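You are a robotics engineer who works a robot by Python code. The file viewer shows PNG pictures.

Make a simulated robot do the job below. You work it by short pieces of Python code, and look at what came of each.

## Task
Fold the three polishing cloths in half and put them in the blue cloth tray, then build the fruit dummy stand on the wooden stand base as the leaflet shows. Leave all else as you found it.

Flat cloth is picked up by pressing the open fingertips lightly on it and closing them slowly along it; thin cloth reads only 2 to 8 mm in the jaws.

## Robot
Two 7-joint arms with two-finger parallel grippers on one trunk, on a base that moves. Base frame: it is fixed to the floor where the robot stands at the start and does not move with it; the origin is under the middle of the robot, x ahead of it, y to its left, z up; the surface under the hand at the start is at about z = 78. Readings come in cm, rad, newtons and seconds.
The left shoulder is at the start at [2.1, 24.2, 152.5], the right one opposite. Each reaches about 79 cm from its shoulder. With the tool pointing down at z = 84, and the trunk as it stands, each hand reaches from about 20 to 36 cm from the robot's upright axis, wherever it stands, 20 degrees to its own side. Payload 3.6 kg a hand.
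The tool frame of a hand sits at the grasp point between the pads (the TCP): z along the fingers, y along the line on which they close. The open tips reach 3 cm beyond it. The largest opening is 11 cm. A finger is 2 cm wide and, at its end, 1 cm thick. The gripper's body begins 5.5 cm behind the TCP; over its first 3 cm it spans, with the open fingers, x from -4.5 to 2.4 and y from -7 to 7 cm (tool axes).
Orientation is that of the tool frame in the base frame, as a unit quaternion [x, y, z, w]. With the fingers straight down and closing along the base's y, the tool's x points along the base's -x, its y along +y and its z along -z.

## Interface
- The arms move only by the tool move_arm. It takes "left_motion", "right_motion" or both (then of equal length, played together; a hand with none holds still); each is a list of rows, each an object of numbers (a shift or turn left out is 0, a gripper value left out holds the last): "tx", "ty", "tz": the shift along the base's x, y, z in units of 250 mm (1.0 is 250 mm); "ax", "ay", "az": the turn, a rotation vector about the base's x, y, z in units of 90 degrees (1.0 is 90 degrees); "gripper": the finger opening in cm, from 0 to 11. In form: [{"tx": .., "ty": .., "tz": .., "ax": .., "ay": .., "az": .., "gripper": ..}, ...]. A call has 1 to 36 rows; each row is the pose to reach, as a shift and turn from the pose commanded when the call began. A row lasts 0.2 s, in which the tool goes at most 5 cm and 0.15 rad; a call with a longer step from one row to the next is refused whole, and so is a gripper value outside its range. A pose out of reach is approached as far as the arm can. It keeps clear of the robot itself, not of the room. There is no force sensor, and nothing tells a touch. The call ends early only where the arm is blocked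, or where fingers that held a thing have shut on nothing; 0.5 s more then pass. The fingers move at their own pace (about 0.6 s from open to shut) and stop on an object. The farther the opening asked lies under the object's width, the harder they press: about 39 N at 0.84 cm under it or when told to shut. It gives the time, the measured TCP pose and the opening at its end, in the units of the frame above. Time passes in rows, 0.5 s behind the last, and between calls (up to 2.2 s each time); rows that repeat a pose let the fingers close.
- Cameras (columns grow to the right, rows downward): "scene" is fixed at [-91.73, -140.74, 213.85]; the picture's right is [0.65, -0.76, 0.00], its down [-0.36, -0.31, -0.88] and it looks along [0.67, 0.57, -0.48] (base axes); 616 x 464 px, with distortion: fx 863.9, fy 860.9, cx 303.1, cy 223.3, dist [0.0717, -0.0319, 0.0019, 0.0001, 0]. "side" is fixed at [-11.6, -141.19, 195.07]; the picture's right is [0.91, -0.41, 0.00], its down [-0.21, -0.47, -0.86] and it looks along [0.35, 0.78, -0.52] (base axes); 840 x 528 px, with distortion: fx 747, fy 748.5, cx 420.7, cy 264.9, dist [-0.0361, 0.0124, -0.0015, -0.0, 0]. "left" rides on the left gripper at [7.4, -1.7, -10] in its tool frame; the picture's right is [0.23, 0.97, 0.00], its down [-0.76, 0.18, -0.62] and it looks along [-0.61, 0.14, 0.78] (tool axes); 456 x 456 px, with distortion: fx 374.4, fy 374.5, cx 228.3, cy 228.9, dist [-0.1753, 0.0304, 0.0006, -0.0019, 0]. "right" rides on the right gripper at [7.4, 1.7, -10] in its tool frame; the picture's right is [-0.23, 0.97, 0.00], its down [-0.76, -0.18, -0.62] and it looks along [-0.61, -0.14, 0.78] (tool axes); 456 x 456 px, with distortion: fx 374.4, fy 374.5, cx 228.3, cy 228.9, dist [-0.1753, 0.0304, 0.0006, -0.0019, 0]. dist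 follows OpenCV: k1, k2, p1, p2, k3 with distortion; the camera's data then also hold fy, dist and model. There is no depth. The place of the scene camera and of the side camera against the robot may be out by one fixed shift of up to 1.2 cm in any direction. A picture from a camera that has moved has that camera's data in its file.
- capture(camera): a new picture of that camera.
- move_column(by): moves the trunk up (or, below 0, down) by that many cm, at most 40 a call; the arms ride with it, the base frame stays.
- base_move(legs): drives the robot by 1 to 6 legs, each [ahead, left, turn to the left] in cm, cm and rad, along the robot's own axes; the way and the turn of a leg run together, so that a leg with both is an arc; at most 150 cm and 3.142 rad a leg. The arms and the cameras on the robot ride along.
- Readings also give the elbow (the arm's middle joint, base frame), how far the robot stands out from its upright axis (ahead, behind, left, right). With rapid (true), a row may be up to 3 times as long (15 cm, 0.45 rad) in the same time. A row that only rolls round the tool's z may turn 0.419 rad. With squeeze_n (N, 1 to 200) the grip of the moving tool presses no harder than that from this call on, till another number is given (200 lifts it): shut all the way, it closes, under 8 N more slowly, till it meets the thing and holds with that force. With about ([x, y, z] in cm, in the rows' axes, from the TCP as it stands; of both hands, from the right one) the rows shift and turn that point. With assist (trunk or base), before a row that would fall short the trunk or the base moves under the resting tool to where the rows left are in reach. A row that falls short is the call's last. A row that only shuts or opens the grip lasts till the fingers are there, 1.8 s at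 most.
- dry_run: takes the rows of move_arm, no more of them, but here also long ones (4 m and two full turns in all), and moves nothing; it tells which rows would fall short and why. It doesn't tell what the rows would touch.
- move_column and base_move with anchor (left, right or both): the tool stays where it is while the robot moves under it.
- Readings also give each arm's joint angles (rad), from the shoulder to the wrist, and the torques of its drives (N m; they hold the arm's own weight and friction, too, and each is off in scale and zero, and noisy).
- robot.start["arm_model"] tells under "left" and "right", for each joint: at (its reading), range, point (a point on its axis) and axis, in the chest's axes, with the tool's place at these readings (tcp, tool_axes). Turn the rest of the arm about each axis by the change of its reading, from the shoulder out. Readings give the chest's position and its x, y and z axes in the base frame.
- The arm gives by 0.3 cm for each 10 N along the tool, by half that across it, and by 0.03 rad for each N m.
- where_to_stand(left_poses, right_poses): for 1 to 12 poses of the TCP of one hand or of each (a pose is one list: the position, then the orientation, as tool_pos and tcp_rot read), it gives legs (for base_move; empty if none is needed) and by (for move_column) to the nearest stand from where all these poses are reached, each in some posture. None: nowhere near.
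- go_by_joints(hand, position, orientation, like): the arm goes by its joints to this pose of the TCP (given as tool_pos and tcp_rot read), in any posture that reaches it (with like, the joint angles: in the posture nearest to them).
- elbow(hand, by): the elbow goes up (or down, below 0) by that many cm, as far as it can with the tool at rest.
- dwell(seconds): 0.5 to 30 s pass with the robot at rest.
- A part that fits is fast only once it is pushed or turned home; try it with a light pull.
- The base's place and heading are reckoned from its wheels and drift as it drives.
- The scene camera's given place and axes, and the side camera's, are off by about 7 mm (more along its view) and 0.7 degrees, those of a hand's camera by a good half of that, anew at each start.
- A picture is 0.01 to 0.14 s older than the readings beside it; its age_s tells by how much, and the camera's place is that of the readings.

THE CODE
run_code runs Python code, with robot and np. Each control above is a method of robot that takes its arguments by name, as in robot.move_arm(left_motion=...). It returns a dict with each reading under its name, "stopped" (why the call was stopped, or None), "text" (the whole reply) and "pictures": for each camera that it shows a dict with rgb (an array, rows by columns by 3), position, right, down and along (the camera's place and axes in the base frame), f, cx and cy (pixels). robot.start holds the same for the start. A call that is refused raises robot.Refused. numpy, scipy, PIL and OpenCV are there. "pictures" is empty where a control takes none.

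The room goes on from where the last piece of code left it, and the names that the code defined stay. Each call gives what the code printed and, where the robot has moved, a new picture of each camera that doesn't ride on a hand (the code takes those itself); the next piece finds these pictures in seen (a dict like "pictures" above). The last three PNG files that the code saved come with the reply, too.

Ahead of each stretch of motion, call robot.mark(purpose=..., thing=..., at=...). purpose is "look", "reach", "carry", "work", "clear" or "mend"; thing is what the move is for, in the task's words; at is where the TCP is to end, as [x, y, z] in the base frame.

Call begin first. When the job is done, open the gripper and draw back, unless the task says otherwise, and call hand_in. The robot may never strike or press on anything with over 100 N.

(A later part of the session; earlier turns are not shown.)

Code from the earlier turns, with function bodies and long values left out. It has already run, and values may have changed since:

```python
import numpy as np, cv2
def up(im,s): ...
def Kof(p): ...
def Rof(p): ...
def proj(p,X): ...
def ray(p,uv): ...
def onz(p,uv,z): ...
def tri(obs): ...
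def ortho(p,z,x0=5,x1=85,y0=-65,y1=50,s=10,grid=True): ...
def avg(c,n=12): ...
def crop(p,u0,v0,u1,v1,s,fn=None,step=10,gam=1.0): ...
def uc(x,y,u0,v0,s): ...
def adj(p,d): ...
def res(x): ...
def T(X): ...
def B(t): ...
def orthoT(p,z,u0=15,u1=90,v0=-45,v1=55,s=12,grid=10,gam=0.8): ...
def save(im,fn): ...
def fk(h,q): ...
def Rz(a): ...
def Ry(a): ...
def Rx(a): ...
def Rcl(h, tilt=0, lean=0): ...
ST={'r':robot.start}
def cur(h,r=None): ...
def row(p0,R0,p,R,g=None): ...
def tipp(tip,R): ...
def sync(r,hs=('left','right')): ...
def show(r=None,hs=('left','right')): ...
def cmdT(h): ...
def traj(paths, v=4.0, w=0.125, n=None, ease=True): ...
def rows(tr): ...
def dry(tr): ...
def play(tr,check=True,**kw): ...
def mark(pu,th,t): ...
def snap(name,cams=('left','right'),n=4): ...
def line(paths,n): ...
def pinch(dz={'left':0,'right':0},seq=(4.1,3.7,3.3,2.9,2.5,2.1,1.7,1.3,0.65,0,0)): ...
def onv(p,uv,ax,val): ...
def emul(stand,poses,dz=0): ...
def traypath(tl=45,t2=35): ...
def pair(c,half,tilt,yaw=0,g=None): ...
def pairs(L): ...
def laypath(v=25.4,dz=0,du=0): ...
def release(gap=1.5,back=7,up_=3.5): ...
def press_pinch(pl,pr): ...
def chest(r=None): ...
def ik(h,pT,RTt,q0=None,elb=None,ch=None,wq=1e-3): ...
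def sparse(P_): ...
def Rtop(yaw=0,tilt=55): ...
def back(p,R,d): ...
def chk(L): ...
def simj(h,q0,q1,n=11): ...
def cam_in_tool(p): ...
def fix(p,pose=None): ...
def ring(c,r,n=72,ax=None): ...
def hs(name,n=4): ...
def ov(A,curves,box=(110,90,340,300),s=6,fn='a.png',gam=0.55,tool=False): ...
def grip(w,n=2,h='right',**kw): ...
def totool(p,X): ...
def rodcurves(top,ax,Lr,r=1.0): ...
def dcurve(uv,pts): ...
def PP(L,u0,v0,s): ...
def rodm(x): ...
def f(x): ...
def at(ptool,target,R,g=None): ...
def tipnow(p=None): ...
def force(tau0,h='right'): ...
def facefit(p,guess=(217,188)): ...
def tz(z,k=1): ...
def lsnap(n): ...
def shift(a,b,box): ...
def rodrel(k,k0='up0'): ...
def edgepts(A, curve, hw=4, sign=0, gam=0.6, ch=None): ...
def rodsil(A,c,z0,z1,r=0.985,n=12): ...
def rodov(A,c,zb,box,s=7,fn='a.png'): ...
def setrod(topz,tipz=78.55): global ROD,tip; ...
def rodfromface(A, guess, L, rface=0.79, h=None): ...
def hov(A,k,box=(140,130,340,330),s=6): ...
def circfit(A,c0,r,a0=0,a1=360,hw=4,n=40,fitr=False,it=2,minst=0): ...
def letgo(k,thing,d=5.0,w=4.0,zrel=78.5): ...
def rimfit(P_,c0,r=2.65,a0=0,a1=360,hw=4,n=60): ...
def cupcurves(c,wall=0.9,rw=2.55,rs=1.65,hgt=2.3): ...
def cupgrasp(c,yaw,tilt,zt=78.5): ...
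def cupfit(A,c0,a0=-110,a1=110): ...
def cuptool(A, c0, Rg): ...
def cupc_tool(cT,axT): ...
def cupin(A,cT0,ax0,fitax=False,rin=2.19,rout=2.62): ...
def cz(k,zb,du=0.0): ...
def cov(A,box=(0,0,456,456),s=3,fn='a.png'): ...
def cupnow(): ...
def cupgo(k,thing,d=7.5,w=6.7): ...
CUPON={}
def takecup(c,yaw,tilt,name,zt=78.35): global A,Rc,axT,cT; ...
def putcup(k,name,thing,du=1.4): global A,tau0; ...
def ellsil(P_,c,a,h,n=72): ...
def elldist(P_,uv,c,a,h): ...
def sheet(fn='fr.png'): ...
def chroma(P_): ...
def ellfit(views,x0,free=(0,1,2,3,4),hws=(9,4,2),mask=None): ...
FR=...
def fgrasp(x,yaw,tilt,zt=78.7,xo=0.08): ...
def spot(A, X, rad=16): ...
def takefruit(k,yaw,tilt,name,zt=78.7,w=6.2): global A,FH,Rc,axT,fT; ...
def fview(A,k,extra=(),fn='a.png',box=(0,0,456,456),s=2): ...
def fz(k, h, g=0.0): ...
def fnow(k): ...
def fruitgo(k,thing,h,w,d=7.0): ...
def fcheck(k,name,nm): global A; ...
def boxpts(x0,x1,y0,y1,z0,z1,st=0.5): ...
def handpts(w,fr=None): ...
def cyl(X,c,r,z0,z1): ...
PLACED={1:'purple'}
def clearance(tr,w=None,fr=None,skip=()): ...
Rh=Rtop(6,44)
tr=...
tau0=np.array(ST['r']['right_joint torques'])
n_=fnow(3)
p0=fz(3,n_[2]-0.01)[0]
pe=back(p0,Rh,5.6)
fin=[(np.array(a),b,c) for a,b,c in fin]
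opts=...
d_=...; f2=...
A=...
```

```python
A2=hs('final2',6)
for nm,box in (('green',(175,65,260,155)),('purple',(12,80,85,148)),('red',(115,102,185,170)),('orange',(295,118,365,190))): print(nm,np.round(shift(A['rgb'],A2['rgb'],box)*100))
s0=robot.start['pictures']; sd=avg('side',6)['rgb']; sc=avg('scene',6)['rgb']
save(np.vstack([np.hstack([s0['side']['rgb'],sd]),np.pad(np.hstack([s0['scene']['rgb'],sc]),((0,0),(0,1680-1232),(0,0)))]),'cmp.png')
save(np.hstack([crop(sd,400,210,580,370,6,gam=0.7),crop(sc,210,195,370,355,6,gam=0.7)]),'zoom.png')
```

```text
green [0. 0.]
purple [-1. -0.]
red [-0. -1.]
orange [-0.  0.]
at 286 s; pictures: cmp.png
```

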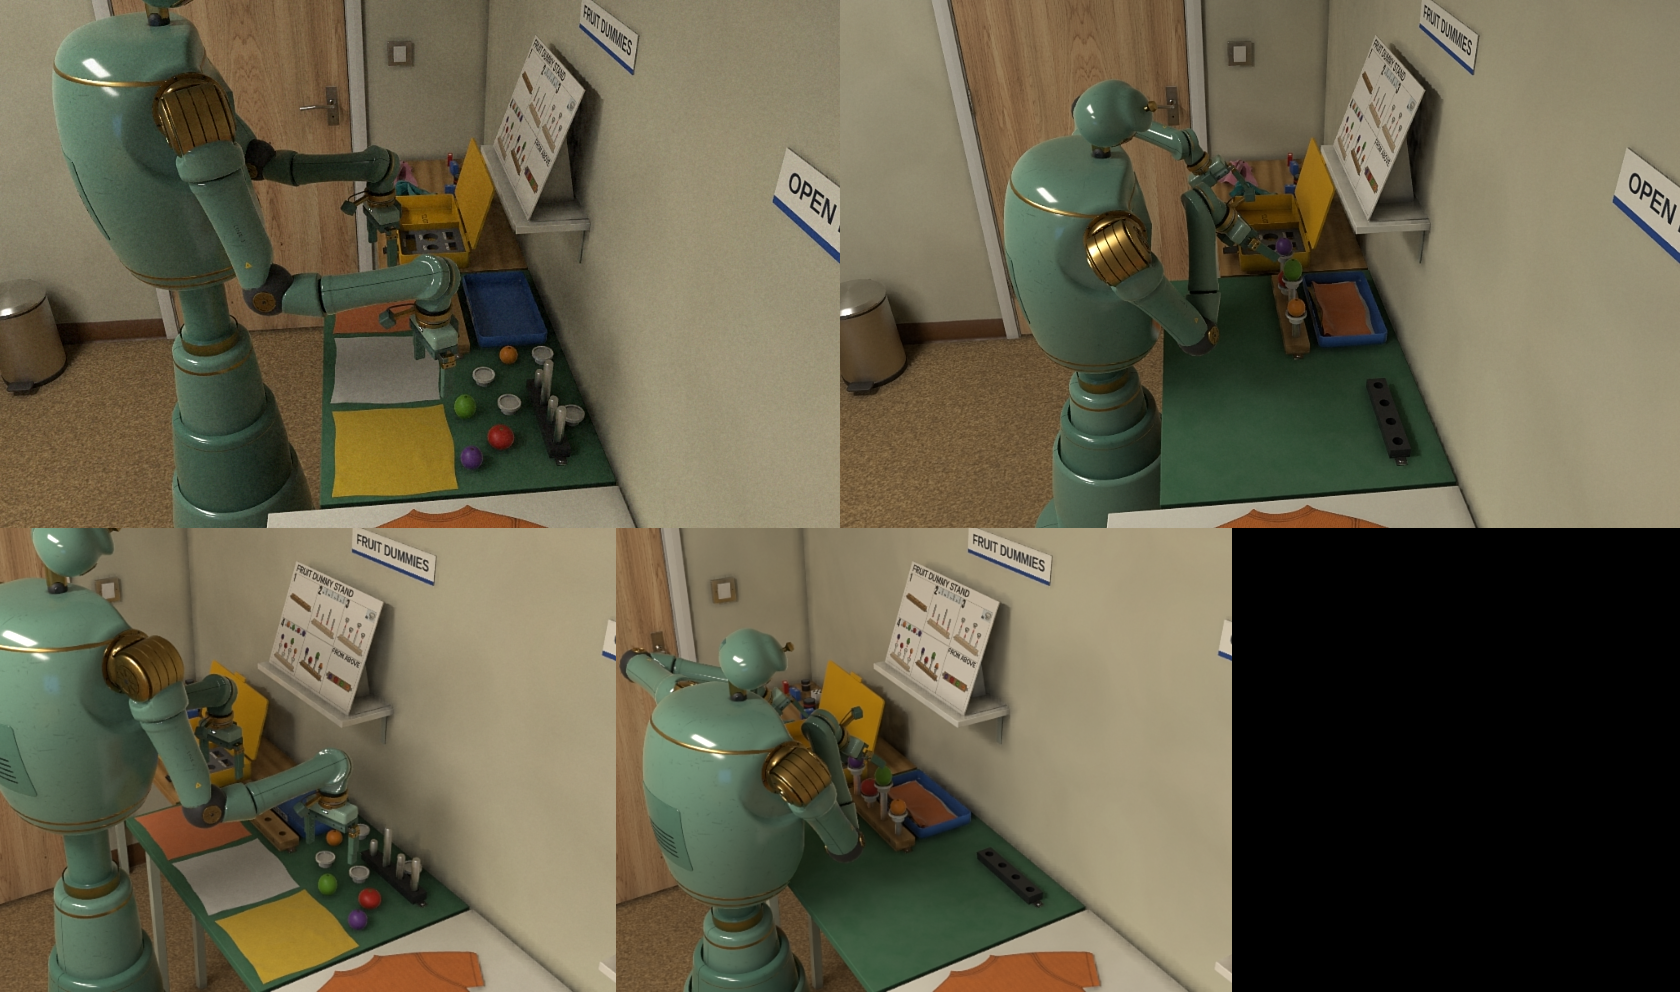

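Request:
hand_in()

```text
Handed in.
```

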